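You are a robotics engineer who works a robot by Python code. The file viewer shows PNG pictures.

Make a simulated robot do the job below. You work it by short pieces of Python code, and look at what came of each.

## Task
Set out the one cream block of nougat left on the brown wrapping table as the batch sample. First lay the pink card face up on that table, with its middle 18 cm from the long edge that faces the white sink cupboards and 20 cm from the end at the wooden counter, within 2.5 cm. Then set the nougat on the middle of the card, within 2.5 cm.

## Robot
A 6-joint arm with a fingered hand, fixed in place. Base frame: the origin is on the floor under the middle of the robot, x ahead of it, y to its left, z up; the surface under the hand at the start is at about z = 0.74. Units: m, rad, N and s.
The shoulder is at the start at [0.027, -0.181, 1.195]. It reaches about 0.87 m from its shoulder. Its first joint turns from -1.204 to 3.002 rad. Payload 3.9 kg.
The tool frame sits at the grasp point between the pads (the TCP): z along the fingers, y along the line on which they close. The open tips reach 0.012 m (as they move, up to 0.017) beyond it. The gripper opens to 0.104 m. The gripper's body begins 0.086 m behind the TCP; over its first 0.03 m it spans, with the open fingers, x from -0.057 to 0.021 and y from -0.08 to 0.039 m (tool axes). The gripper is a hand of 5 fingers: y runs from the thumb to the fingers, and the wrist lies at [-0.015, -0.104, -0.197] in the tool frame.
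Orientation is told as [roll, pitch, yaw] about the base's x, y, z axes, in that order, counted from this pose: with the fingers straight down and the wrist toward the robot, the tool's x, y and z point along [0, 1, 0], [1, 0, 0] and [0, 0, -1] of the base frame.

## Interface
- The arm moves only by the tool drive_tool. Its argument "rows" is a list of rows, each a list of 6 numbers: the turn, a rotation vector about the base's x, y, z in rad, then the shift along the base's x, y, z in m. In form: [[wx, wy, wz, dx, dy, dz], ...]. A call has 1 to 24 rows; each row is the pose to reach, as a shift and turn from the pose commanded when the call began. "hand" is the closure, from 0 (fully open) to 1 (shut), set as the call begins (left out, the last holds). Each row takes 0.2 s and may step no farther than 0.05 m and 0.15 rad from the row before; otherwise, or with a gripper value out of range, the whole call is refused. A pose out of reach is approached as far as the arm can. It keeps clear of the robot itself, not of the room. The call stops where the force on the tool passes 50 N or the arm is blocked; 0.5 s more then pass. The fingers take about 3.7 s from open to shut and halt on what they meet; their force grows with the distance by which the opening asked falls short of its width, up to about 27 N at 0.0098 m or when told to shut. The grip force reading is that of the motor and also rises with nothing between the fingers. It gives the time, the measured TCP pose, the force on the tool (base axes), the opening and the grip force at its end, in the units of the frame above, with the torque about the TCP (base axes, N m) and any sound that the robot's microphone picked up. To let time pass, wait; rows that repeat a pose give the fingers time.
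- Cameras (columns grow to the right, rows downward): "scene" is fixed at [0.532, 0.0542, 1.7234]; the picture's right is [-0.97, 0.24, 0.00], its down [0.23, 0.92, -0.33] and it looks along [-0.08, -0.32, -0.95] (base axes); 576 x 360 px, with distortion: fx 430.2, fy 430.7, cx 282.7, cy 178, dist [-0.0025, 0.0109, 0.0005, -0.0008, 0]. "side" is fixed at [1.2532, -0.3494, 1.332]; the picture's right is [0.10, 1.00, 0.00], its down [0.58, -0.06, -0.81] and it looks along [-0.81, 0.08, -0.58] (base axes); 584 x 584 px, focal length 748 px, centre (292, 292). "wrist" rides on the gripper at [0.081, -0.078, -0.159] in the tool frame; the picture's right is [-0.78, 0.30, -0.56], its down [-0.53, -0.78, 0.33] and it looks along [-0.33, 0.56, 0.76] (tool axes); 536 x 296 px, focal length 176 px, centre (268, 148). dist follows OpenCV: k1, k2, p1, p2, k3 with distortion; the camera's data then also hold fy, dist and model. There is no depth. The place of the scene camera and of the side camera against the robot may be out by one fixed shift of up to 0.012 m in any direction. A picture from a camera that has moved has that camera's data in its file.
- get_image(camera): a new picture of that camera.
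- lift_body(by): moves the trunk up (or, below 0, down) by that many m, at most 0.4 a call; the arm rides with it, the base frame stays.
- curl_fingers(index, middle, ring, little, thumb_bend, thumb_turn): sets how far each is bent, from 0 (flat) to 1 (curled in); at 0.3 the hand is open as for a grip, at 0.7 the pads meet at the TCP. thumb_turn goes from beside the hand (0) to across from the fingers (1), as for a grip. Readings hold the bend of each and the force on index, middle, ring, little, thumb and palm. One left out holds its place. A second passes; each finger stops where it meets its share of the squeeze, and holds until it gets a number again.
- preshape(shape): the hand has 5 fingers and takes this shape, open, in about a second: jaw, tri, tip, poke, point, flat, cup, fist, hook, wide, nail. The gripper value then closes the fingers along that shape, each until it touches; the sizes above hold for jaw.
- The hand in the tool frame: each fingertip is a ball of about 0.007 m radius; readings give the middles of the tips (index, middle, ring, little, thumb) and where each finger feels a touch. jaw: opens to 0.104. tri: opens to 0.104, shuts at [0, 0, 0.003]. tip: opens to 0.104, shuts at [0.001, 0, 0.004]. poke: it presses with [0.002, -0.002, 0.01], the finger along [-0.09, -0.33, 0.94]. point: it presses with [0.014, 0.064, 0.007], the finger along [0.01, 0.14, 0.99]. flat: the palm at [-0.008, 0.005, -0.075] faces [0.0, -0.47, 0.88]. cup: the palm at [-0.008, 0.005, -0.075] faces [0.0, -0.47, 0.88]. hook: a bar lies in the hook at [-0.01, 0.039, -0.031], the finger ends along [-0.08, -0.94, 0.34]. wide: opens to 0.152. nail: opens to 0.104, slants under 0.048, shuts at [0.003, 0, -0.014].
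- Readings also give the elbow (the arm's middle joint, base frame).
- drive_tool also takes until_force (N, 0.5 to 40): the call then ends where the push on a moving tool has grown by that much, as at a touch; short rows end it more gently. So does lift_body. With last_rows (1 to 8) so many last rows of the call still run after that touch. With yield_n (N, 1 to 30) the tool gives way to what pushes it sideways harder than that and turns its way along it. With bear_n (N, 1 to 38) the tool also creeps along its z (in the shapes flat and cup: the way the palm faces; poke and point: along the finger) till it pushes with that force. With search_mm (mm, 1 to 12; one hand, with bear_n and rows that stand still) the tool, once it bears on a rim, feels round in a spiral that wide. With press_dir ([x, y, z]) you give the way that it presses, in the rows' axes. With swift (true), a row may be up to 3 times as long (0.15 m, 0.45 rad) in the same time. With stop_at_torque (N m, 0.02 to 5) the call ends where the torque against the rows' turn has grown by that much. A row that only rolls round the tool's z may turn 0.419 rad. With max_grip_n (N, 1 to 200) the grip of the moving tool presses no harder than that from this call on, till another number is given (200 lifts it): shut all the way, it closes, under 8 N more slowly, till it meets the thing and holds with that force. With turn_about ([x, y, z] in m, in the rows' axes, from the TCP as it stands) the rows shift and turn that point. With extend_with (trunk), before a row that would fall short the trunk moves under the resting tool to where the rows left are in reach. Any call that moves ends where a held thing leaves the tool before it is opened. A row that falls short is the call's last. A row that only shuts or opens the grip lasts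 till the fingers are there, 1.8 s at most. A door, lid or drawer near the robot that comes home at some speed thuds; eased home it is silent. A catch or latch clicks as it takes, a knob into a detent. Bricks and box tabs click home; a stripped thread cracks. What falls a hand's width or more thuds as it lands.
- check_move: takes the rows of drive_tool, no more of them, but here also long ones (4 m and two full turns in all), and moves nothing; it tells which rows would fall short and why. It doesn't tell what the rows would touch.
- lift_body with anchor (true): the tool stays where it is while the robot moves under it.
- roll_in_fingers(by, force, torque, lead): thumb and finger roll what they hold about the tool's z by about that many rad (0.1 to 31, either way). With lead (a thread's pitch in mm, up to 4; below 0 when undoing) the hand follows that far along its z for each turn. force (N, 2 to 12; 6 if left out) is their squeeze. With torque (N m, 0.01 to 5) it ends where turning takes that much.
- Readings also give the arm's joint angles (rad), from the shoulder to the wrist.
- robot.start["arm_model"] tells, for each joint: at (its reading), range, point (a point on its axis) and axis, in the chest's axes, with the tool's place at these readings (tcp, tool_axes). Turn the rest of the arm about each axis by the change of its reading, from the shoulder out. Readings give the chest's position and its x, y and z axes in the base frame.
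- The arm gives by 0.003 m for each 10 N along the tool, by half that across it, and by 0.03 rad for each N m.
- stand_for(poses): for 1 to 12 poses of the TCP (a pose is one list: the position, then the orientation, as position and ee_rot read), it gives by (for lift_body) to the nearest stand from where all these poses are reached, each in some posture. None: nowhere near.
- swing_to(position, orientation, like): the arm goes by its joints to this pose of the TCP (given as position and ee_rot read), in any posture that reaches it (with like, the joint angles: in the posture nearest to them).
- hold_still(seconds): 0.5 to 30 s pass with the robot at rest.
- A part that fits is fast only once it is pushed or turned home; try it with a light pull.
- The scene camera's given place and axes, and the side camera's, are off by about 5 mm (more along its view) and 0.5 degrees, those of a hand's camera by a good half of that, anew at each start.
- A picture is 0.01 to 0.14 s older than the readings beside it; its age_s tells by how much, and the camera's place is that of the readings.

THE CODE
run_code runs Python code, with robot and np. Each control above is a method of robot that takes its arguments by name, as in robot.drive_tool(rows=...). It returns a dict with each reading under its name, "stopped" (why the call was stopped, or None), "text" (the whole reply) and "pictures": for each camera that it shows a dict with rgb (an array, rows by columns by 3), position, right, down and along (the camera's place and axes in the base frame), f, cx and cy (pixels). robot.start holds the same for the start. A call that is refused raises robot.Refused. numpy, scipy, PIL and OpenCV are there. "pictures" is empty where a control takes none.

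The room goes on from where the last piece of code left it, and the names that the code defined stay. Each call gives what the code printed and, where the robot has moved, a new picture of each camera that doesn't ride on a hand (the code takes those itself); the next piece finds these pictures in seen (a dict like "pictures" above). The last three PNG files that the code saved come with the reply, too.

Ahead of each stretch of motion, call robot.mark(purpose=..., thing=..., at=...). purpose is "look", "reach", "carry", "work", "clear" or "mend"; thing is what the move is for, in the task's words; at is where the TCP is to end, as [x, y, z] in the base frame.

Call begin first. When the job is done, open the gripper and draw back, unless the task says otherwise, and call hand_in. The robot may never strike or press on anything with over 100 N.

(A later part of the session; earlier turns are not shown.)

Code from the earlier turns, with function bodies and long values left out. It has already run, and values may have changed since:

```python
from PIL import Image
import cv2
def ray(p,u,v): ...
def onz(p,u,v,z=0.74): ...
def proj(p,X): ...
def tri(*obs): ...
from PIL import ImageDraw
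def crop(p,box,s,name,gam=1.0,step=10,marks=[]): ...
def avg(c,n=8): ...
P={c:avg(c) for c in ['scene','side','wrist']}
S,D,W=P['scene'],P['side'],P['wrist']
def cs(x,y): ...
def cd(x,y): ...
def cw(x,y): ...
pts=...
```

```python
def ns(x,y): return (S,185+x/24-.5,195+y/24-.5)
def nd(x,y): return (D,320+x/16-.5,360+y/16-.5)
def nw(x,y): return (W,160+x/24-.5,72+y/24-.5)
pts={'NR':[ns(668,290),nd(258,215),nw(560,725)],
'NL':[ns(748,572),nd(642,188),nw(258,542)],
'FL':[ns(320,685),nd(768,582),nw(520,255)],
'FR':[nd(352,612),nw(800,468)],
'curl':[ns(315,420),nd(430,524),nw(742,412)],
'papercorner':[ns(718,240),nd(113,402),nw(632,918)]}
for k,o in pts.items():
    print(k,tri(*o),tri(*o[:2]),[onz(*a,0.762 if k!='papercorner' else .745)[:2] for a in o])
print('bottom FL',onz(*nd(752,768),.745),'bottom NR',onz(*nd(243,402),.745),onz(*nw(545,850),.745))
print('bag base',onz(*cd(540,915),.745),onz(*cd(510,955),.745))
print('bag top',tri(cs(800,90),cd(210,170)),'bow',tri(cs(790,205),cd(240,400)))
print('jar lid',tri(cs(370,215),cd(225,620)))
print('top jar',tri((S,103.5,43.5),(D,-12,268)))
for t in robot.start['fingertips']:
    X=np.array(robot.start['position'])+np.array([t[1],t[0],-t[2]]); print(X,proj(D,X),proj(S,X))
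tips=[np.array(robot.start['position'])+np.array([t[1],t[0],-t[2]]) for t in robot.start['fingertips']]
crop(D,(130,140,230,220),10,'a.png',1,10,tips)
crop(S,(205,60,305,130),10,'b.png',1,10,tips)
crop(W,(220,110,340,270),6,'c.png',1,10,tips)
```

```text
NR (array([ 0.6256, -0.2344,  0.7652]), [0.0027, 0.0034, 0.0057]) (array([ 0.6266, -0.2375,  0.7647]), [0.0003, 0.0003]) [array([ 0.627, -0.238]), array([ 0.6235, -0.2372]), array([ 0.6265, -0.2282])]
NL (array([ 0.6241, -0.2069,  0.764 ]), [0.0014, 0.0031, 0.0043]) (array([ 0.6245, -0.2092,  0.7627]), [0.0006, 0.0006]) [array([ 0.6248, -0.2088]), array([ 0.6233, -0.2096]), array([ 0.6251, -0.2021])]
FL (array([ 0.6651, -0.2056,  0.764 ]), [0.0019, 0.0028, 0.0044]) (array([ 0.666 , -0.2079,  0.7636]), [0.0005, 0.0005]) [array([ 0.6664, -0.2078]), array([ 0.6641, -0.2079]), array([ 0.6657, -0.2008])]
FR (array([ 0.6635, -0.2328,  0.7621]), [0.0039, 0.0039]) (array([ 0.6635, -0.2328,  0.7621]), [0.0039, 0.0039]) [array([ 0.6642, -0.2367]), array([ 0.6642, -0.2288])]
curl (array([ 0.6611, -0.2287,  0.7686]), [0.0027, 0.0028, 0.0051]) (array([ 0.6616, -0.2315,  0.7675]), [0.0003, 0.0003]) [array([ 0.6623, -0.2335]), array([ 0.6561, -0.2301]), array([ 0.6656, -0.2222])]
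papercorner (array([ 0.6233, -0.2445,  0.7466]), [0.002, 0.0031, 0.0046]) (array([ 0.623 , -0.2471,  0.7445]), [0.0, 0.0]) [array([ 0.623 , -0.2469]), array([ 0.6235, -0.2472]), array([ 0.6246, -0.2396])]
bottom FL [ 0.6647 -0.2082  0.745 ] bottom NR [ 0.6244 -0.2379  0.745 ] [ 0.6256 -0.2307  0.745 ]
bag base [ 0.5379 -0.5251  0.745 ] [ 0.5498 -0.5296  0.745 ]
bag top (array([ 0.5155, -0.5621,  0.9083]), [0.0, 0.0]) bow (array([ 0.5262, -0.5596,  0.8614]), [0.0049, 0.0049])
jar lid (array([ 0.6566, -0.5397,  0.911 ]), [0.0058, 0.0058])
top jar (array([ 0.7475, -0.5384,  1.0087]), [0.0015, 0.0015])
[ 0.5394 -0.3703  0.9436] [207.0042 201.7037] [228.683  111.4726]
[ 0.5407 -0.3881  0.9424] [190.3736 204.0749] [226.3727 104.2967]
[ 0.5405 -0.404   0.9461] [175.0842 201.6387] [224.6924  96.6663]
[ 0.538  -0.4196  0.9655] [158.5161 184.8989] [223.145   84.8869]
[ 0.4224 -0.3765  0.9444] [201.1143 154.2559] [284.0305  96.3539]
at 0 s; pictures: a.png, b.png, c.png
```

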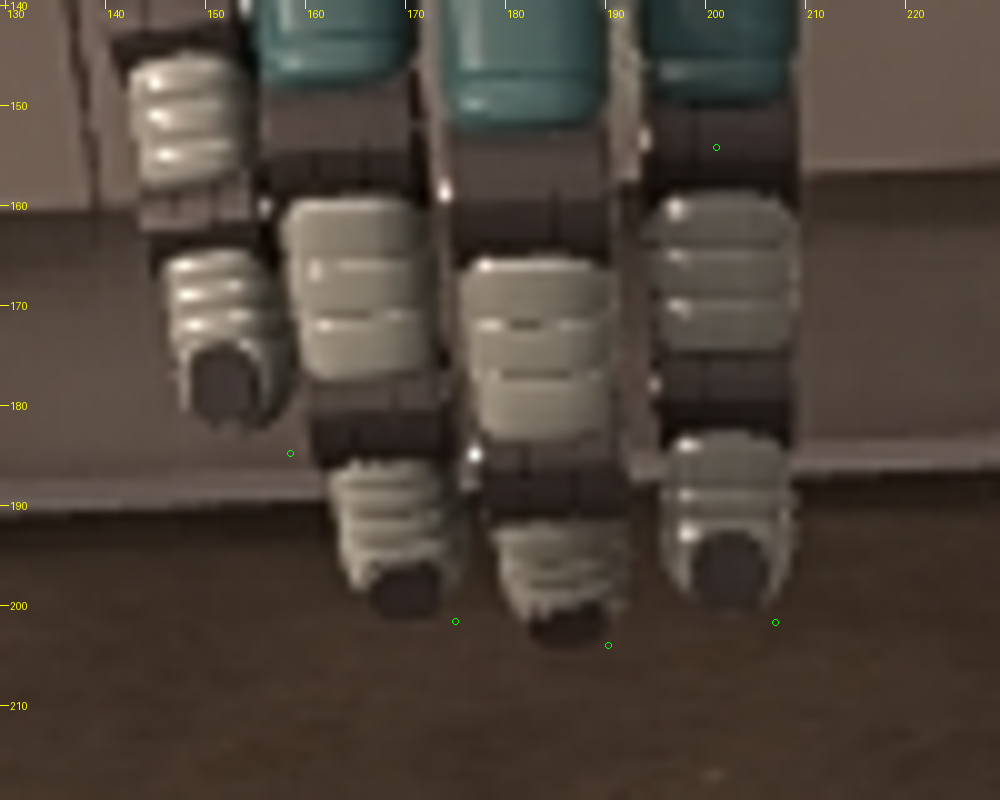

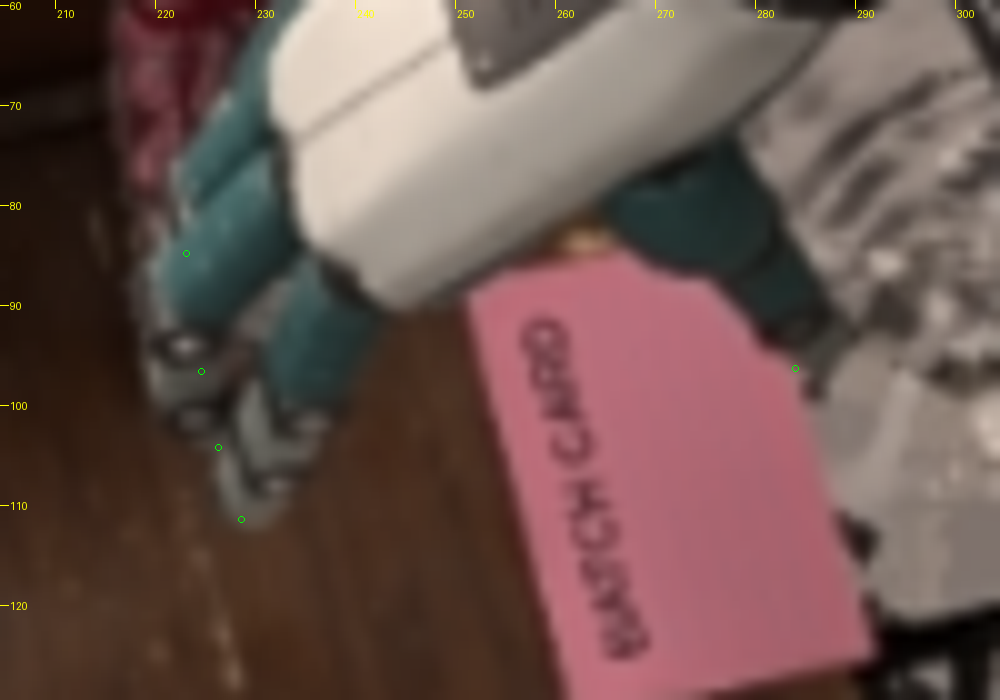

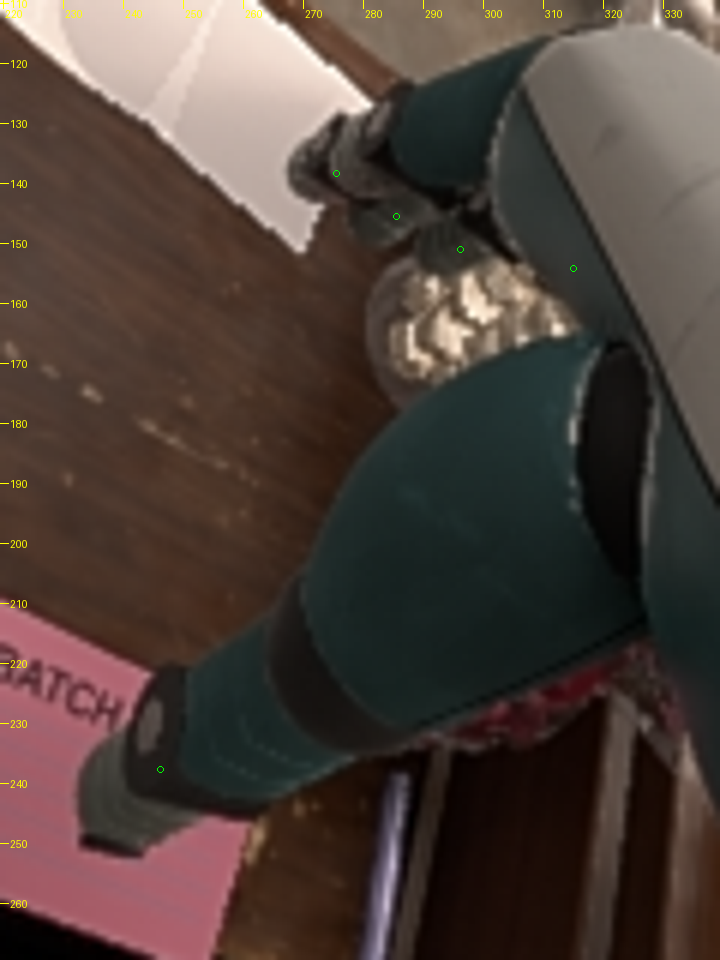

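```python
from scipy.spatial.transform import Rotation as Rot
from scipy.interpolate import CubicSpline
last=robot.start
def show(r):
    global last; last=r
    for k in ['stopped','t','position','ee_rot','ft_force','ft_torque','width','gripper_force','finger forces','fingertips','elbow','joint angles']: print(k,r.get(k))
def mkrows(ctrl,n,rpy=None,p0=None,rs=(0,1)):
    p0=np.array(last['position'] if p0 is None else p0); C=np.array([p0]+[np.array(c,float) for c in ctrl])
    rv=np.zeros(3) if rpy is None else (Rot.from_euler('xyz',rpy)*Rot.from_euler('xyz',last['ee_rot']).inv()).as_rotvec()
    rows=[]
    for i in range(1,n+1):
        t=i/n; s=t*t*(3-2*t); Q=C.copy()
        while len(Q)>1: Q=Q[:-1]*(1-s)+Q[1:]*s
        tr=np.clip((t-rs[0])/(rs[1]-rs[0]),0,1); sr=tr*tr*(3-2*tr)
        rows.append([float(a) for a in list(rv*sr)+list(Q[0]-p0)])
    return rows
goal=[0.439,-0.455,0.772]
rows=mkrows([[0.445,-0.42,0.87],[0.439,-0.455,0.82],goal],14,[0,0,0])
print(robot.check_move(rows=rows)['text'])
p0=np.array(last['position'])
print(robot.check_move(rows=[[0,0,0]+list(np.array([0.585,-0.395,0.75])-p0),[0,0,1.57]+list(np.array([0.645,-0.216,0.82])-p0),[0,0,1.57]+list(np.array([0.645,-0.216,0.755])-p0)])['text'])
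robot.mark(purpose='reach',thing='pink card',at=[0.439,-0.455,0.755])
show(robot.preshape(shape='tri'))
show(robot.drive_tool(rows=rows,hand=0.76))
W1=avg('wrist',4)
crop(W1,(0,0,536,296),3,'a.png',1,50)
```

```text
would fall short: row 10, 11, 12, 13, 14 (row 10: the arm can't take that pose from this posture; short by 0.004 m and 0.0 rad; another posture of the arm reaches the last pose; with extend_with the robot looks for a place from which the rows are in reach)
fingertips at the last pose, as now bent (base frame): [[0.496, -0.447, 0.771], [0.497, -0.464, 0.77], [0.497, -0.481, 0.774], [0.495, -0.496, 0.793], [0.379, -0.453, 0.772]]
would fall short: row 1, 2, 3 (row 1: the arm can't take that pose from this posture; short by 0.131 m and 0.0 rad; the last pose is in reach with the trunk moved by -0.2 m; with extend_with the robot looks for a place from which the rows are in reach)
fingertips at the last pose, as now bent (base frame): [[0.638, -0.156, 0.754], [0.655, -0.155, 0.753], [0.672, -0.155, 0.757], [0.687, -0.157, 0.776], [0.644, -0.273, 0.755]]
stopped None
t 0.9
position [0.4811, -0.3762, 0.947]
ee_rot [0.001, 0.001, 0.0]
ft_force [0.9, -0.3, -0.1]
ft_torque [-0.02, 0.0, 0.04]
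width 0.1023
gripper_force 0.1
finger forces [0.0, 0.0, 0.1, 0.1, 0.0, 0.0]
fingertips [[0.0077, 0.0579, 0.0023], [-0.0093, 0.0586, 0.0042], [-0.0257, -0.0081, -0.0499], [-0.0356, -0.0099, -0.055], [-0.0002, -0.0588, 0.0022]]
elbow [0.1116, -0.4868, 1.2898]
joint angles [-0.443, 1.953, 0.0, 2.117, 0.827, -0.538, 1.232]
stopped None
t 3.6
position [0.4415, -0.4499, 0.8038]
ee_rot [-0.001, 0.004, 0.0]
ft_force [-0.6, 0.7, 1.3]
ft_torque [0.01, -0.02, -0.01]
width 0.0265
gripper_force 0.1
finger forces [0.0, 0.0, 0.0, 0.1, 0.0, 0.1]
fingertips [[0.0096, 0.0188, 0.0044], [-0.0086, 0.0195, 0.0042], [-0.0257, -0.0067, -0.055], [-0.0359, -0.0077, -0.0628], [-0.0006, -0.0204, 0.0032]]
elbow [0.1245, -0.4984, 1.225]
joint angles [-0.904, 1.868, 0.0, 1.679, -0.3, -0.131, 2.161]
at 4 s; pictures: scene, side, a.png
```

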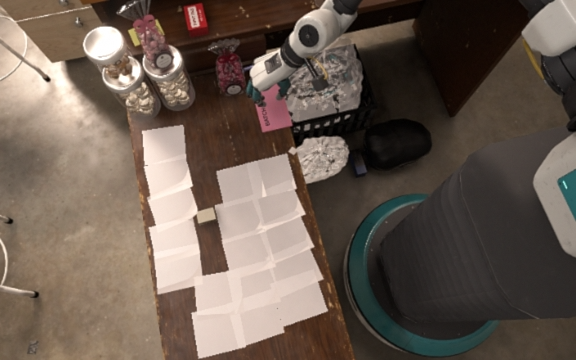

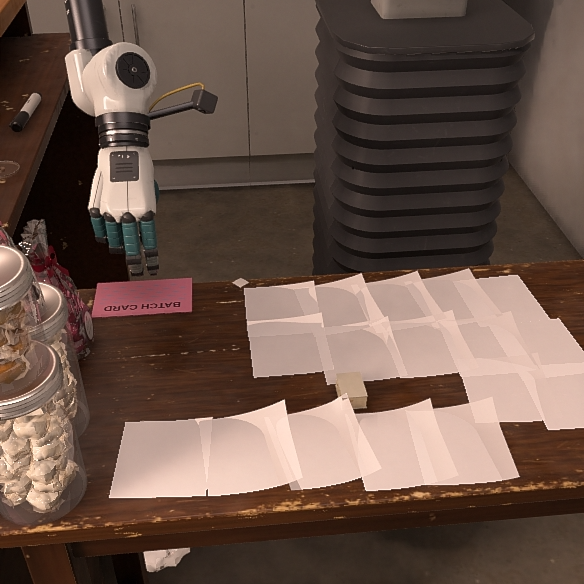

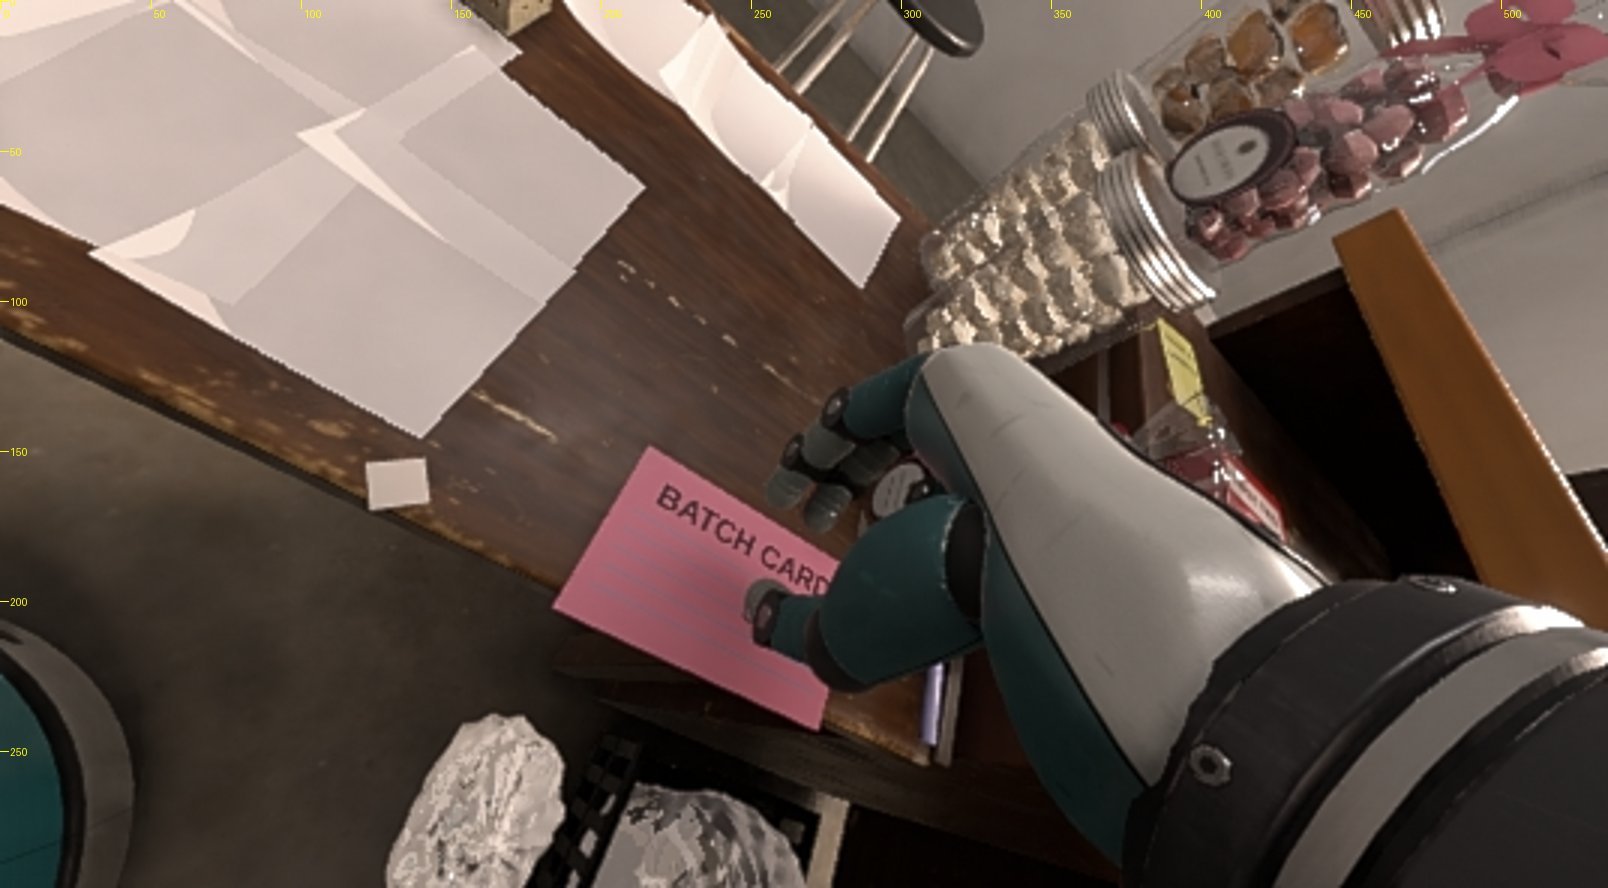

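```python
print(last['text'])
poses=[[0.439,-0.455,0.75,0,0,0],[0.5,-0.405,0.75,0,0,0],[0.585,-0.4,0.75,0,0,0],[0.585,-0.4,0.80,0,0,0],[0.645,-0.216,0.82,0,0,1.57],[0.645,-0.216,0.752,0,0,1.57],[0.585,-0.4,0.752,0,0,0.6]]
print(robot.stand_for(poses=poses))
print(robot.stand_for(poses=poses[:4]))
print(robot.stand_for(poses=poses[4:]))
AM=robot.start['arm_model']
def fk(q,cp,ca):
    R=np.eye(3);t=np.zeros(3);pts=[]
    for i in range(7):
        p=np.array(AM['point'][i]);a=np.array(AM['axis'][i])
        pts.append(R@p+t)
        Ri=Rot.from_rotvec(a*(q[i]-AM['at'][i])).as_matrix()
        t=t+R@(p-Ri@p);R=R@Ri
    C=np.array(ca).T
    return np.array(cp)+C@(R@np.array(AM['tcp'])+t),C@R@np.array(AM['tool_axes']).T,[np.array(cp)+C@p for p in pts]
print(fk(last['joint angles'],last['chest position'],last['chest axes']))
print('counter corner',tri((D,85,33),(S,0,0)) if 0 else '')
print('upper counter corner',tri((W,1230/3-.5,422/3-.5),(W1,1398/3-.5,209/3-.5)),tri((W,1180/3-.5,437/3-.5),(W1,1333/3-.5,240/3-.5)))
for z in [0.85,0.9,0.95]: print(z,onz(D,85,33,z),onz(D,10,220,z),onz(*cs(440,125),z))
print('card',[onz(W1,u/3-.5,v/3-.5,.741) for u,v in [(650,446),(552,607),(820,731)]])
print(tri((W1,650/3-.5,446/3-.5),cw(532,263)),tri((W1,552/3-.5,607/3-.5),cw(385,566)),tri((W1,420/3-.5,438/3-.5),cw(199,326)))
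print('corner',onz(W1,930/3-.5,765/3-.5,.741),'paper',onz(W1,420/3-.5,438/3-.5,.741),onz(W1,645/3-.5,186/3-.5,.741))
```

```text
t: 3.6
position: [0.4415, -0.4499, 0.8038]
ee_rot: [-0.001, 0.004, 0.0]
ft_force: [-0.6, 0.7, 1.3]
ft_torque: [0.01, -0.02, -0.01]
width: 0.0265
gripper_force: 0.1
shape: tri
bend: [0.61, 0.61, 0.95, 0.96, 0.59, 1.0]
finger forces: [0.0, 0.0, 0.0, 0.1, 0.0, 0.1]
fingertips: [[0.0096, 0.0188, 0.0044], [-0.0086, 0.0195, 0.0042], [-0.0257, -0.0067, -0.055], [-0.0359, -0.0077, -0.0628], [-0.0006, -0.0204, 0.0032]]
joint angles: [-0.904, 1.868, 0.0, 1.679, -0.3, -0.131, 2.161]
elbow: [0.1245, -0.4984, 1.225]
out of reach, approached as far as the arm can: row 10 (row 10: the arm can't take that pose from this posture; short by 0.005 m and 0.0 rad)
joints allow a turn about the tool's z of: [1.571, 0.0]
trunk travel left (down, up): [-0.301, 0.156]
chest position: [-0.0124, -0.0061, 1.1966]
chest axes: [[0.9978, 0.0002, -0.0657], [0.0, 1.0, 0.0041], [0.0657, -0.0041, 0.9978]]
{'stopped': None, 'text': 'by: None', 'by': None, 'pictures': {}}
{'stopped': None, 'text': 'by: 0.0', 'by': 0.0, 'pictures': {}}
{'stopped': None, 'text': 'by: None', 'by': None, 'pictures': {}}
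(array([ 0.4399, -0.448 ,  0.8067]), array([[-0.001 ,  0.9999, -0.0021],
       [ 1.    ,  0.0009, -0.0065],
       [-0.0065, -0.0021, -0.9999]]), [array([ 0.0265, -0.1132,  1.195 ]), array([ 0.0265, -0.1829,  1.1951]), array([ 0.0504, -0.2779,  1.2115]), array([ 0.1233, -0.4993,  1.2252]), array([ 0.1843, -0.5177,  1.1462]), array([ 0.3359, -0.4617,  1.0042]), array([ 0.3689, -0.462 ,  0.9602])])
counter corner 
upper counter corner (array([ 0.7594, -0.6866,  0.9721]), [0.0087, 0.0087]) (array([ 0.7493, -0.6769,  0.9413]), [0.0066, 0.0066])
0.85 [-0.4072 -0.6302  0.85  ] [ 0.391  -0.6261  0.85  ] [ 0.6368 -0.6218  0.85  ]
0.9 [-0.2349 -0.601   0.9   ] [ 0.4804 -0.5974  0.9   ] [ 0.6308 -0.5831  0.9   ]
0.95 [-0.0627 -0.5719  0.95  ] [ 0.5699 -0.5687  0.95  ] [ 0.6248 -0.5444  0.95  ]
card [array([ 0.4743, -0.3945,  0.741 ]), array([ 0.3967, -0.3937,  0.741 ]), array([ 0.3968, -0.5242,  0.741 ])]
(array([ 0.4755, -0.3944,  0.7381]), [0.0005, 0.0005]) (array([ 0.3965, -0.3935,  0.7396]), [0.0005, 0.0005]) (array([ 0.4281, -0.324 ,  0.7443]), [0.0002, 0.0002])
corner [ 0.4039 -0.5946  0.741 ] paper [ 0.4289 -0.3232  0.741 ] [ 0.6067 -0.3213  0.741 ]
at 4 s; pictures: scene, side
```

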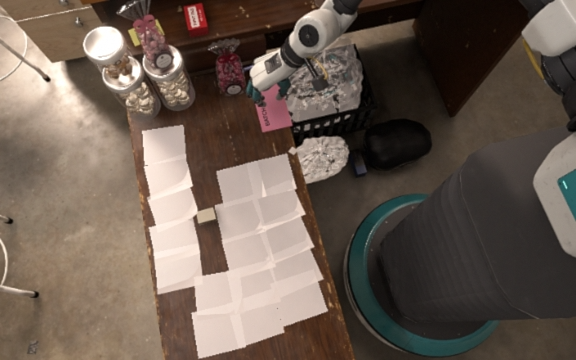

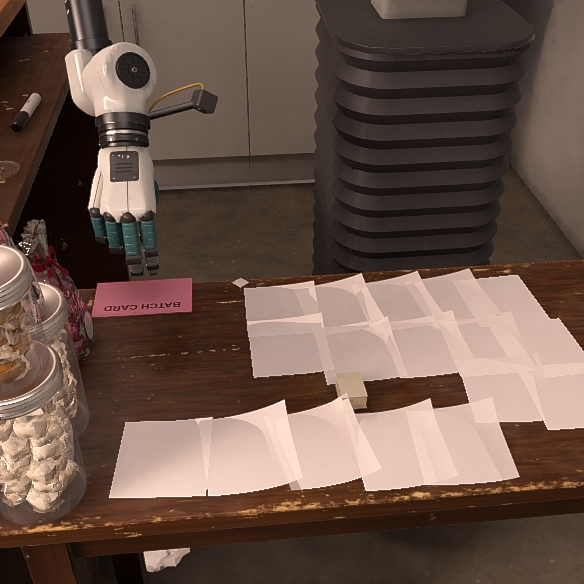

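```python
from scipy.optimize import least_squares
R0=np.array([[0,1,0],[1,0,0],[0,0,-1.]]).T
def Rt(rpy): return Rot.from_euler('xyz',rpy).as_matrix()@R0
idx=[0,1,3,4,5,6]; rng=np.array(AM['range'])[idx]
def full(x): q=np.zeros(7);q[idx]=x;return q
def ik(pos,R,q0,cp,ca):
    def f(x):
        p,Rr,_=fk(full(x),cp,ca); return np.r_[p-pos,0.3*Rot.from_matrix(Rr@R.T).as_rotvec()]
    s=least_squares(f,np.clip(np.array(q0)[idx],rng[:,0]+1e-3,rng[:,1]-1e-3),bounds=(rng[:,0],rng[:,1]),max_nfev=60)
    return full(s.x),np.linalg.norm(s.fun),np.linalg.svd(s.jac)[1][-1]
def ori(yaw,lean): return Rot.from_euler('y',-lean)*Rot.from_euler('z',yaw)
ca=last['chest axes']
for dz in [-0.15,-0.2,-0.25,-0.29]:
    cp=np.array(last['chest position'])+[0,0,dz]; q=robot.start['joint angles']
    print('dz',dz)
    for pos,yaw,lean in [([0.44,-0.45,0.804],0,0),([0.439,-0.457,0.752],0,0),([0.585,-0.4,0.752],0,0),([0.645,-0.216,0.82],1.57,0.5),([0.645,-0.216,0.755],1.57,0.5),([0.645,-0.216,0.755],1.57,0.35),([0.645,-0.216,0.755],1.57,0.2),([0.645,-0.216,0.755],1.57,0.1),([0.645,-0.216,0.755],0,0)]:
        q1,e,sv=ik(np.array(pos),ori(yaw,lean).as_matrix()@R0,q,cp,ca)
        if e<1e-3:q=q1
        print(pos,yaw,lean,q1.round(2),round(e,4),round(sv,3),fk(q1,cp,ca)[2][3].round(3))
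for lean in [0.1,0.2,0.35,0.5]:
    print(lean,robot.stand_for(poses=[[0.645,-0.216,z]+list(ori(1.57,lean).as_euler('xyz')) for z in (0.755,0.8)])['by'])
```

```text
dz -0.15
[0.44, -0.45, 0.804] 0 0 [-0.05  1.46  0.    2.03  1.1  -0.98  0.56] 0.0239 0.0 [ 0.052 -0.512  1.005]
[0.439, -0.457, 0.752] 0 0 [-0.22  1.45  0.    1.99  1.   -0.81  0.59] 0.0158 0.0 [ 0.044 -0.511  0.998]
[0.585, -0.4, 0.752] 0 0 [-0.91  2.38  0.    1.51  0.29  0.03  2.1 ] 0.0094 0.0 [ 0.242 -0.411  1.155]
[0.645, -0.216, 0.82] 1.57 0.5 [-0.85  2.57  0.    1.59  0.89  0.68  0.17] 0.0618 0.072 [ 0.264 -0.363  1.191]
[0.645, -0.216, 0.755] 1.57 0.5 [-0.97  2.57  0.    1.57  1.01  0.7   0.  ] 0.0745 0.069 [ 0.281 -0.363  1.16 ]
[0.645, -0.216, 0.755] 1.57 0.35 [-0.99  2.57  0.    1.5   0.84  0.75  0.25] 0.0832 0.078 [ 0.282 -0.363  1.157]
[0.645, -0.216, 0.755] 1.57 0.2 [-1.    2.57  0.    1.42  0.71  0.82  0.46] 0.0958 0.085 [ 0.284 -0.363  1.152]
[0.645, -0.216, 0.755] 1.57 0.1 [-1.02  2.57  0.    1.37  0.64  0.88  0.58] 0.1058 0.087 [ 0.286 -0.363  1.148]
[0.645, -0.216, 0.755] 0 0 [-0.83  2.57  0.    1.72 -0.27 -0.19  2.87] 0.0973 0.022 [ 0.262 -0.363  1.195]
dz -0.2
[0.44, -0.45, 0.804] 0 0 [ 0.11  1.48  0.    2.03  1.22 -1.12  0.52] 0.0265 0.0 [ 0.058 -0.512  0.967]
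[0.439, -0.457, 0.752] 0 0 [-0.06  1.47  0.    2.    1.12 -0.97  0.53] 0.0257 0.0 [ 0.052 -0.512  0.957]
[0.585, -0.4, 0.752] 0 0 [-0.77  2.41  0.    1.68  1.05 -0.07  1.36] 0.0 0.018 [ 0.228 -0.404  1.139]
[0.645, -0.216, 0.82] 1.57 0.5 [-0.76  2.57  0.    1.58  0.78  0.7   0.3 ] 0.0561 0.077 [ 0.25  -0.363  1.162]
[0.645, -0.216, 0.755] 1.57 0.5 [-0.88  2.57  0.    1.59  0.92  0.69  0.13] 0.0642 0.071 [ 0.268 -0.363  1.134]
[0.645, -0.216, 0.755] 1.57 0.35 [-0.89  2.57  0.    1.5   0.75  0.75  0.37] 0.0747 0.082 [ 0.271 -0.363  1.13 ]
[0.645, -0.216, 0.755] 1.57 0.2 [-0.92  2.57  0.    1.42  0.63  0.85  0.57] 0.0888 0.089 [ 0.274 -0.363  1.124]
[0.645, -0.216, 0.755] 1.57 0.1 [-0.94  2.57  0.    1.37  0.57  0.92  0.68] 0.0995 0.09 [ 0.276 -0.363  1.119]
[0.645, -0.216, 0.755] 0 0 [-0.74  2.57  0.    1.73 -0.08 -0.09  2.68] 0.088 0.012 [ 0.247 -0.363  1.166]
dz -0.25
[0.44, -0.45, 0.804] 0 0 [ 0.26  1.5   0.    2.03  1.32 -1.24  0.49] 0.0224 0.0 [ 0.06  -0.513  0.929]
[0.439, -0.457, 0.752] 0 0 [ 0.1   1.49  0.    2.01  1.23 -1.11  0.49] 0.0284 0.0 [ 0.057 -0.513  0.919]
[0.585, -0.4, 0.752] 0 0 [-0.64  2.54  0.    1.7   1.93 -0.13  0.62] 0.0 0.005 [ 0.227 -0.371  1.132]
[0.645, -0.216, 0.82] 1.57 0.5 [-0.67  2.57  0.    1.56  0.69  0.73  0.44] 0.0543 0.085 [ 0.235 -0.363  1.13 ]
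[0.645, -0.216, 0.755] 1.57 0.5 [-0.78  2.57  0.    1.59  0.81  0.69  0.26] 0.0574 0.075 [ 0.254 -0.363  1.106]
[0.645, -0.216, 0.755] 1.57 0.35 [-0.81  2.57  0.    1.5   0.66  0.78  0.49] 0.0698 0.088 [ 0.258 -0.363  1.101]
[0.645, -0.216, 0.755] 1.57 0.2 [-0.83  2.57  0.    1.41  0.56  0.89  0.67] 0.0853 0.092 [ 0.262 -0.363  1.094]
[0.645, -0.216, 0.755] 1.57 0.1 [-0.86  2.57  0.    1.36  0.51  0.97  0.77] 0.0965 0.091 [ 0.265 -0.363  1.089]
[0.645, -0.216, 0.755] 0 0 [-0.66  2.57  0.    1.73  0.05 -0.01  2.55] 0.0824 0.002 [ 0.233 -0.363  1.133]
dz -0.29
[0.44, -0.45, 0.804] 0 0 [ 0.38  1.52  0.    2.03  1.38 -1.32  0.47] 0.0148 0.0 [ 0.06  -0.513  0.899]
[0.439, -0.457, 0.752] 0 0 [ 0.23  1.5   0.    2.01  1.31 -1.21  0.47] 0.0257 0.0 [ 0.059 -0.513  0.888]
[0.585, -0.4, 0.752] 0 0 [-0.55  2.57  0.    1.71  2.14 -0.2   0.44] 0.0061 0.008 [ 0.211 -0.363  1.114]
[0.645, -0.216, 0.82] 1.57 0.5 [-0.61  2.57  0.    1.54  0.62  0.77  0.54] 0.0557 0.091 [ 0.223 -0.363  1.103]
[0.645, -0.216, 0.755] 1.57 0.5 [-0.71  2.57  0.    1.58  0.73  0.71  0.37] 0.0547 0.081 [ 0.243 -0.363  1.082]
[0.645, -0.216, 0.755] 1.57 0.35 [-0.74  2.57  0.    1.49  0.6   0.81  0.58] 0.0686 0.092 [ 0.247 -0.363  1.076]
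[0.645, -0.216, 0.755] 1.57 0.2 [-0.77  2.57  0.    1.4   0.51  0.93  0.75] 0.0849 0.093 [ 0.252 -0.363  1.069]
[0.645, -0.216, 0.755] 1.57 0.1 [-0.79  2.57  0.    1.34  0.47  1.01  0.84] 0.0965 0.091 [ 0.256 -0.363  1.064]
[0.645, -0.216, 0.755] 0 0 [-0.6   2.57  0.    1.72  0.07  0.05  2.53] 0.0819 0.008 [ 0.221 -0.363  1.105]
0.1 -0.2
0.2 -0.2
0.35 -0.2
0.5 -0.2
at 4 s; pictures: scene, side
```

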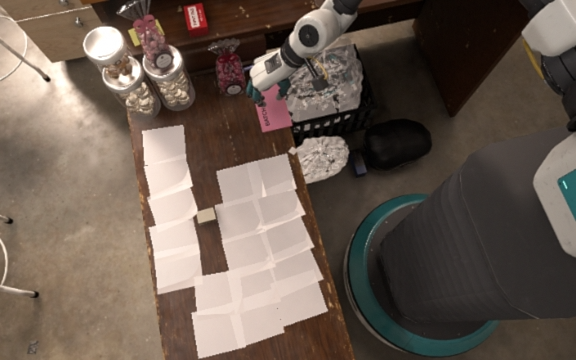

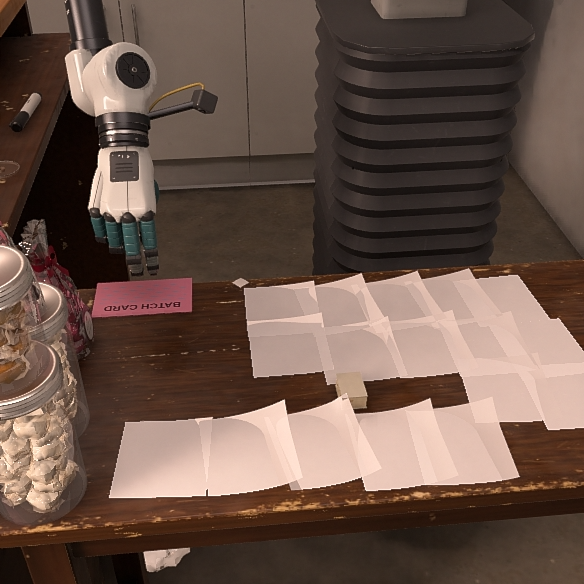

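```python
import time
PT=np.array(AM['point']);AX=np.array(AM['axis']);AT=np.array(AM['at'])
KK=[np.array([[0,-a[2],a[1]],[a[2],0,-a[0]],[-a[1],a[0],0]])/max(np.linalg.norm(a),1e-9) for a in AX]
TC=np.array(AM['tcp']);TA=np.array(AM['tool_axes']).T
def fkb(X,cp,ca):
    n=len(X);R=np.tile(np.array(ca).T,(n,1,1));t=np.tile(np.array(cp,float),(n,1)) if np.ndim(cp)==1 else np.array(cp);ps=[];ax=[]
    for j,i in enumerate(idx):
        ps.append(R@PT[i]+t);ax.append(R@AX[i])
        d=(X[:,j]-AT[i])[:,None,None]
        Ri=np.eye(3)+np.sin(d)*KK[i]+(1-np.cos(d))*(KK[i]@KK[i])
        t=t+np.einsum('nij,nj->ni',R,PT[i]-Ri@PT[i]);R=R@Ri
    p=R@TC+t;ps=np.stack(ps,1);ax=np.stack(ax,1)
    J=np.concatenate([np.cross(ax,p[:,None]-ps),0.3*ax],2).transpose(0,2,1)
    return p,R@TA,ps,J
def ikb(X,pos,R,cp,ca,it=50):
    X=X.copy()
    for k in range(it):
        p,Rr,ps,J=fkb(X,cp,ca)
        e=np.c_[pos-p,0.3*Rot.from_matrix(R@Rr.transpose(0,2,1)).as_rotvec()]
        lam=1e-6+0.3*(e**2).sum(1)
        dq=np.linalg.solve(J.transpose(0,2,1)@J+lam[:,None,None]*np.eye(6),np.einsum('nij,ni->nj',J,e)[...,None])[...,0]
        X=np.clip(X+dq,rng[:,0],rng[:,1])
    return X,np.linalg.norm(e,axis=1),np.linalg.svd(J)[1][:,-1]*np.sign(np.linalg.det(J)),ps
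rs_=np.random.default_rng(0)
X0=rs_.uniform(rng[:,0],rng[:,1],(60,6))
def allik(pos,R,cp,ca):
    X,e,sv,ps=ikb(X0,np.array(pos),R,cp,ca);out=[]
    for i in np.where(e<3e-4)[0]:
        if all(np.abs(X[i]-o[0]).max()>0.1 for o in out): out.append((X[i],sv[i],ps[i,2]))
    return sorted(out,key=lambda o:-o[0][1])
cp0=np.array(last['chest position'])
for r in (robot.start,last):
    J=fkb(np.array(r['joint angles'])[idx][None],cp0,ca)[3][0];print(np.linalg.svd(J)[1][-1]*np.sign(np.linalg.det(J)))
for dz in [0,-0.1,-0.2,-0.29]:
    print('dz',dz)
    for pos,yaw,lean in [([0.439,-0.457,0.752],0,0),([0.585,-0.4,0.752],0,0),([0.645,-0.216,0.755],1.57,0.5),([0.645,-0.216,0.755],1.57,0.2),([0.645,-0.216,0.755],0,0),([0.645,-0.216,0.755],-1.57,0.3)]:
        print(' ',pos,yaw,lean)
        for o in allik(pos,ori(yaw,lean).as_matrix()@R0,cp0+[0,0,dz],ca): print('     ',o[0].round(2),round(o[1],3),o[2].round(2))
```

```text
0.05570035556043697
0.005667334561028917
dz 0
  [0.439, -0.457, 0.752] 0 0
      [-1.14  2.33  1.72  2.59  0.4  -0.28] -0.06 [ 0.25 -0.42  1.25]
      [-0.04  1.01  1.4  -1.98  0.73  2.92] 0.076 [ 0.04 -0.46  1.02]
      [-0.08  0.84  1.75  0.73 -0.9   0.17] -0.088 [ 0.02 -0.43  0.97]
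  [0.585, -0.4, 0.752] 0 0
      [ 0.54  0.59  1.01 -2.4   0.95  2.77] 0.088 [ 0.18 -0.37  0.96]
      [ 0.51  0.39  1.26  0.43 -1.09 -0.13] -0.109 [ 0.19 -0.31  0.93]
  [0.645, -0.216, 0.755] 1.57 0.5
      [ 0.82  0.3   0.57 -2.1   1.2   0.9 ] 0.06 [ 0.26 -0.28  0.98]
      [ 0.77  0.17  0.99  0.85 -1.34 -1.88] -0.073 [ 0.26 -0.24  0.97]
  [0.645, -0.216, 0.755] 1.57 0.2
  [0.645, -0.216, 0.755] 0 0
      [ 0.66 -0.03  1.13 -0.03 -1.07  0.01] -0.112 [ 0.24 -0.17  0.94]
  [0.645, -0.216, 0.755] -1.57 0.3
      [ 0.77 -0.04  1.    2.45  1.46 -1.46] 0.079 [ 0.26 -0.17  0.96]
      [ 0.81 -0.2   0.65 -0.86 -1.31  1.99] -0.067 [ 0.27 -0.12  0.98]
dz -0.1
  [0.439, -0.457, 0.752] 0 0
      [-0.48  1.54  1.95  0.81 -0.54  0.81] 0.013 [ 0.05 -0.51  1.07]
      [-0.3   1.34  1.96  0.88 -0.75  0.57] -0.014 [ 0.03 -0.5   1.01]
  [0.585, -0.4, 0.752] 0 0
      [ 0.59  0.69  1.23 -2.4   1.19  2.91] 0.109 [ 0.18 -0.39  0.89]
      [ 0.57  0.46  1.49  0.46 -1.35 -0.04] -0.117 [ 0.2  -0.33  0.85]
  [0.645, -0.216, 0.755] 1.57 0.5
      [ 0.82  0.34  0.9  -2.15  1.4   1.16] 0.091 [ 0.26 -0.29  0.89]
      [ 0.79  0.2   1.27  0.84 -1.55 -1.66] -0.101 [ 0.26 -0.25  0.87]
  [0.645, -0.216, 0.755] 1.57 0.2
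      [ 1.13  0.3   0.41 -2.32  1.52  1.18] 0.039 [ 0.32 -0.28  0.97]
      [ 1.07  0.16  0.81  0.75 -1.67 -1.63] -0.051 [ 0.32 -0.24  0.94]
  [0.645, -0.216, 0.755] 0 0
      [ 0.72 -0.03  1.34 -0.03 -1.36  0.01] -0.132 [ 0.25 -0.17  0.85]
  [0.645, -0.216, 0.755] -1.57 0.3
      [ 0.8  -0.05  1.28  2.44  1.69 -1.65] 0.106 [ 0.27 -0.17  0.87]
      [ 0.83 -0.23  0.95 -0.84 -1.54  1.76] -0.097 [ 0.27 -0.11  0.88]
dz -0.2
  [0.439, -0.457, 0.752] 0 0
  [0.585, -0.4, 0.752] 0 0
      [-0.77  2.41  1.68  1.05 -0.07  1.36] 0.018 [ 0.23 -0.4   1.14]
      [-0.8   2.36  1.43 -0.22  0.18  2.57] -0.035 [ 0.22 -0.42  1.12]
      [ 0.74  0.74  1.33 -2.39  1.42  2.98] 0.109 [ 0.2  -0.41  0.82]
      [ 0.71  0.5   1.59  0.5  -1.59  0.01] -0.107 [ 0.23 -0.34  0.78]
  [0.645, -0.216, 0.755] 1.57 0.5
      [ 0.93  0.37  1.03 -2.16  1.57  1.34] 0.103 [ 0.28 -0.3   0.82]
      [ 0.9   0.22  1.4   0.86 -1.73 -1.5 ] -0.11 [ 0.29 -0.25  0.8 ]
  [0.645, -0.216, 0.755] 1.57 0.2
      [ 1.19  0.32  0.61 -2.32  1.72  1.36] 0.061 [ 0.32 -0.29  0.89]
      [ 1.14  0.17  0.98  0.79 -1.87 -1.46] -0.067 [ 0.33 -0.24  0.87]
  [0.645, -0.216, 0.755] 0 0
      [ 0.87 -0.03  1.44 -0.03 -1.6   0.  ] -0.137 [ 0.28 -0.17  0.79]
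  [0.645, -0.216, 0.755] -1.57 0.3
      [ 0.92 -0.06  1.41  2.4   1.88 -1.8 ] 0.115 [ 0.29 -0.16  0.8 ]
      [ 0.95 -0.24  1.08 -0.85 -1.72  1.6 ] -0.108 [ 0.29 -0.1   0.81]
dz -0.29
  [0.439, -0.457, 0.752] 0 0
  [0.585, -0.4, 0.752] 0 0
      [-0.61  2.37  1.38 -0.46  0.41  2.81] -0.062 [ 0.2  -0.41  1.07]
      [ 0.93  0.75  1.34 -2.42  1.62  2.98] 0.106 [ 0.23 -0.41  0.77]
      [ 0.91  0.5   1.59  0.5  -1.79  0.01] -0.099 [ 0.26 -0.34  0.74]
  [0.645, -0.216, 0.755] 1.57 0.5
      [ 1.09  0.38  1.05 -2.18  1.71  1.45] 0.103 [ 0.31 -0.3   0.77]
      [ 1.06  0.22  1.42  0.89 -1.87 -1.38] -0.107 [ 0.31 -0.26  0.75]
  [0.645, -0.216, 0.755] 1.57 0.2
      [ 1.34  0.32  0.61 -2.34  1.84  1.45] 0.06 [ 0.34 -0.29  0.84]
      [ 1.3   0.17  0.99  0.81 -1.99 -1.36] -0.065 [ 0.34 -0.24  0.82]
  [0.645, -0.216, 0.755] 0 0
      [ 1.04 -0.03  1.44 -0.03 -1.77  0.  ] -0.134 [ 0.32 -0.17  0.74]
  [0.645, -0.216, 0.755] -1.57 0.3
      [ 1.1  -0.24  1.09 -0.86 -1.85  1.5 ] -0.108 [ 0.32 -0.1   0.77]
at 4 s; pictures: none, as the robot has not moved
```

```python
qc=np.array(last['joint angles'])[idx]
HP=np.array([[0.01,0.026,0.011],[-0.016,0.026,0.011],[0,-0.028,0.011],[-0.058,0.045,-0.02],[-0.058,0.045,-0.09],[0.024,0.05,-0.05],[-0.058,-0.08,-0.12],[0.024,-0.08,-0.09],[0.1,-0.078,-0.159],[-0.06,-0.104,-0.197]])
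def swingpath(qa,qb,cp,n=11):
    X=qa+np.linspace(0,1,n)[:,None]*(qb-qa);p,R,ps,J=fkb(X,cp,ca)
    for i in range(n):
        H=p[i]+HP@R[i].T
        print('  ',p[i].round(3),Rot.from_matrix(R[i]@R0.T).as_euler('xyz').round(2),'min',H.min(0).round(3),'maxx',H[:,0].max().round(3),'elb',ps[i,2].round(2),'wr',ps[i,4].round(2))
for pos in [[0.439,-0.455,0.79],[0.439,-0.40,0.82],[0.439,-0.35,0.85]]:
    X,e,sv,ps=ikb(np.array([[-0.08,0.84,1.75,0.73,-0.9,0.17]]),np.array(pos),R0,cp0,ca)
    print(pos,X,e,sv);swingpath(qc,X[0],cp0)
```

```text
[0.439, -0.455, 0.79] [[-0.1222  0.9602  1.8431  0.7677 -0.9162  0.2815]] [0.] [-0.0676]
   [ 0.44  -0.448  0.807] [-0.01  0.    0.  ] min [ 0.336 -0.507  0.796] maxx 0.49 elb [ 0.12 -0.5   1.23] wr [ 0.34 -0.46  1.  ]
   [ 0.454 -0.475  0.826] [-0.05 -0.09 -0.05] min [ 0.33  -0.534  0.813] maxx 0.5 elb [ 0.1  -0.51  1.21] wr [ 0.33 -0.47  1.01]
   [ 0.46  -0.502  0.841] [-0.09 -0.16 -0.1 ] min [ 0.322 -0.562  0.826] maxx 0.504 elb [ 0.07 -0.51  1.2 ] wr [ 0.33 -0.49  1.02]
   [ 0.46  -0.526  0.85 ] [-0.13 -0.2  -0.15] min [ 0.314 -0.586  0.833] maxx 0.503 elb [ 0.05 -0.51  1.18] wr [ 0.32 -0.5   1.02]
   [ 0.455 -0.543  0.852] [-0.15 -0.21 -0.19] min [ 0.307 -0.604  0.835] maxx 0.499 elb [ 0.04 -0.51  1.16] wr [ 0.32 -0.5   1.02]
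   [ 0.448 -0.553  0.847] [-0.16 -0.2  -0.22] min [ 0.302 -0.615  0.831] maxx 0.493 elb [ 0.02 -0.51  1.14] wr [ 0.31 -0.51  1.02]
   [ 0.44  -0.554  0.838] [-0.16 -0.17 -0.24] min [ 0.301 -0.616  0.822] maxx 0.488 elb [ 0.01 -0.5   1.11] wr [ 0.31 -0.51  1.01]
   [ 0.434 -0.544  0.825] [-0.14 -0.12 -0.23] min [ 0.303 -0.607  0.811] maxx 0.484 elb [ 0.01 -0.5   1.08] wr [ 0.31 -0.5   1.01]
   [ 0.432 -0.524  0.811] [-0.11 -0.07 -0.19] min [ 0.309 -0.587  0.798] maxx 0.483 elb [ 0.01 -0.48  1.06] wr [ 0.32 -0.5   1.  ]
   [ 0.433 -0.494  0.798] [-0.06 -0.03 -0.11] min [ 0.32  -0.555  0.787] maxx 0.485 elb [ 0.01 -0.47  1.03] wr [ 0.32 -0.48  0.99]
   [ 0.439 -0.455  0.79 ] [0. 0. 0.] min [ 0.335 -0.515  0.779] maxx 0.489 elb [ 0.02 -0.45  1.  ] wr [ 0.33 -0.47  0.99]
[0.439, -0.4, 0.82] [[-0.0923  0.8822  2.0185  0.647  -1.0958  0.3853]] [0.] [-0.0624]
   [ 0.44  -0.448  0.807] [-0.01  0.    0.  ] min [ 0.336 -0.507  0.796] maxx 0.49 elb [ 0.12 -0.5   1.23] wr [ 0.34 -0.46  1.  ]
   [ 0.453 -0.47   0.826] [-0.04 -0.1  -0.05] min [ 0.327 -0.529  0.813] maxx 0.499 elb [ 0.1  -0.51  1.21] wr [ 0.33 -0.47  1.01]
   [ 0.458 -0.491  0.841] [-0.08 -0.17 -0.11] min [ 0.317 -0.551  0.826] maxx 0.502 elb [ 0.07 -0.51  1.2 ] wr [ 0.32 -0.48  1.02]
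   [ 0.458 -0.509  0.851] [-0.11 -0.22 -0.16] min [ 0.309 -0.57   0.834] maxx 0.501 elb [ 0.05 -0.51  1.18] wr [ 0.32 -0.48  1.02]
   [ 0.454 -0.52   0.854] [-0.13 -0.24 -0.21] min [ 0.302 -0.582  0.837] maxx 0.497 elb [ 0.03 -0.51  1.15] wr [ 0.31 -0.48  1.02]
   [ 0.448 -0.524  0.851] [-0.14 -0.22 -0.25] min [ 0.298 -0.586  0.835] maxx 0.493 elb [ 0.02 -0.51  1.12] wr [ 0.31 -0.48  1.02]
   [ 0.441 -0.518  0.844] [-0.14 -0.19 -0.27] min [ 0.297 -0.581  0.829] maxx 0.488 elb [ 0.01 -0.5   1.1 ] wr [ 0.31 -0.47  1.02]
   [ 0.436 -0.502  0.835] [-0.12 -0.14 -0.25] min [ 0.301 -0.566  0.821] maxx 0.486 elb [ 0.   -0.49  1.07] wr [ 0.31 -0.46  1.02]
   [ 0.434 -0.477  0.827] [-0.09 -0.08 -0.21] min [ 0.308 -0.54   0.813] maxx 0.485 elb [ 0.01 -0.47  1.04] wr [ 0.32 -0.45  1.02]
   [ 0.435 -0.442  0.821] [-0.05 -0.03 -0.12] min [ 0.32  -0.504  0.809] maxx 0.487 elb [ 0.01 -0.46  1.01] wr [ 0.32 -0.43  1.02]
   [ 0.439 -0.4    0.82 ] [-0.  0. -0.] min [ 0.335 -0.46   0.809] maxx 0.489 elb [ 0.02 -0.44  0.98] wr [ 0.33 -0.42  1.02]
[0.439, -0.35, 0.85] [[ 0.0003  0.7195  2.152   0.5391 -1.3368  0.3809]] [0.] [-0.0616]
   [ 0.44  -0.448  0.807] [-0.01  0.    0.  ] min [ 0.336 -0.507  0.796] maxx 0.49 elb [ 0.12 -0.5   1.23] wr [ 0.34 -0.46  1.  ]
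   [ 0.453 -0.469  0.828] [-0.05 -0.12 -0.06] min [ 0.323 -0.529  0.814] maxx 0.498 elb [ 0.09 -0.51  1.21] wr [ 0.33 -0.47  1.01]
   [ 0.458 -0.489  0.845] [-0.08 -0.2  -0.13] min [ 0.311 -0.549  0.828] maxx 0.501 elb [ 0.06 -0.51  1.19] wr [ 0.32 -0.47  1.02]
   [ 0.457 -0.504  0.855] [-0.11 -0.26 -0.2 ] min [ 0.301 -0.565  0.837] maxx 0.499 elb [ 0.04 -0.51  1.16] wr [ 0.31 -0.47  1.02]
   [ 0.452 -0.512  0.859] [-0.13 -0.27 -0.26] min [ 0.294 -0.574  0.841] maxx 0.494 elb [ 0.02 -0.51  1.13] wr [ 0.31 -0.46  1.02]
   [ 0.445 -0.51   0.857] [-0.14 -0.26 -0.31] min [ 0.29  -0.573  0.84 ] maxx 0.49 elb [ 0.01 -0.5   1.1 ] wr [ 0.3  -0.45  1.02]
   [ 0.439 -0.497  0.852] [-0.13 -0.21 -0.32] min [ 0.291 -0.561  0.835] maxx 0.486 elb [ 0.   -0.49  1.07] wr [ 0.31 -0.44  1.02]
   [ 0.435 -0.474  0.845] [-0.12 -0.15 -0.31] min [ 0.297 -0.539  0.83 ] maxx 0.484 elb [ 0.   -0.47  1.03] wr [ 0.31 -0.43  1.02]
   [ 0.434 -0.44   0.841] [-0.09 -0.09 -0.25] min [ 0.306 -0.505  0.828] maxx 0.485 elb [ 0.01 -0.45  1.  ] wr [ 0.32 -0.41  1.03]
   [ 0.436 -0.398  0.842] [-0.05 -0.03 -0.15] min [ 0.319 -0.461  0.83 ] maxx 0.487 elb [ 0.02 -0.43  0.97] wr [ 0.33 -0.39  1.04]
   [ 0.439 -0.35   0.85 ] [-0.  0.  0.] min [ 0.335 -0.41   0.839] maxx 0.489 elb [ 0.04 -0.4   0.94] wr [ 0.33 -0.37  1.05]
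at 4 s; pictures: none, as the robot has not moved
```

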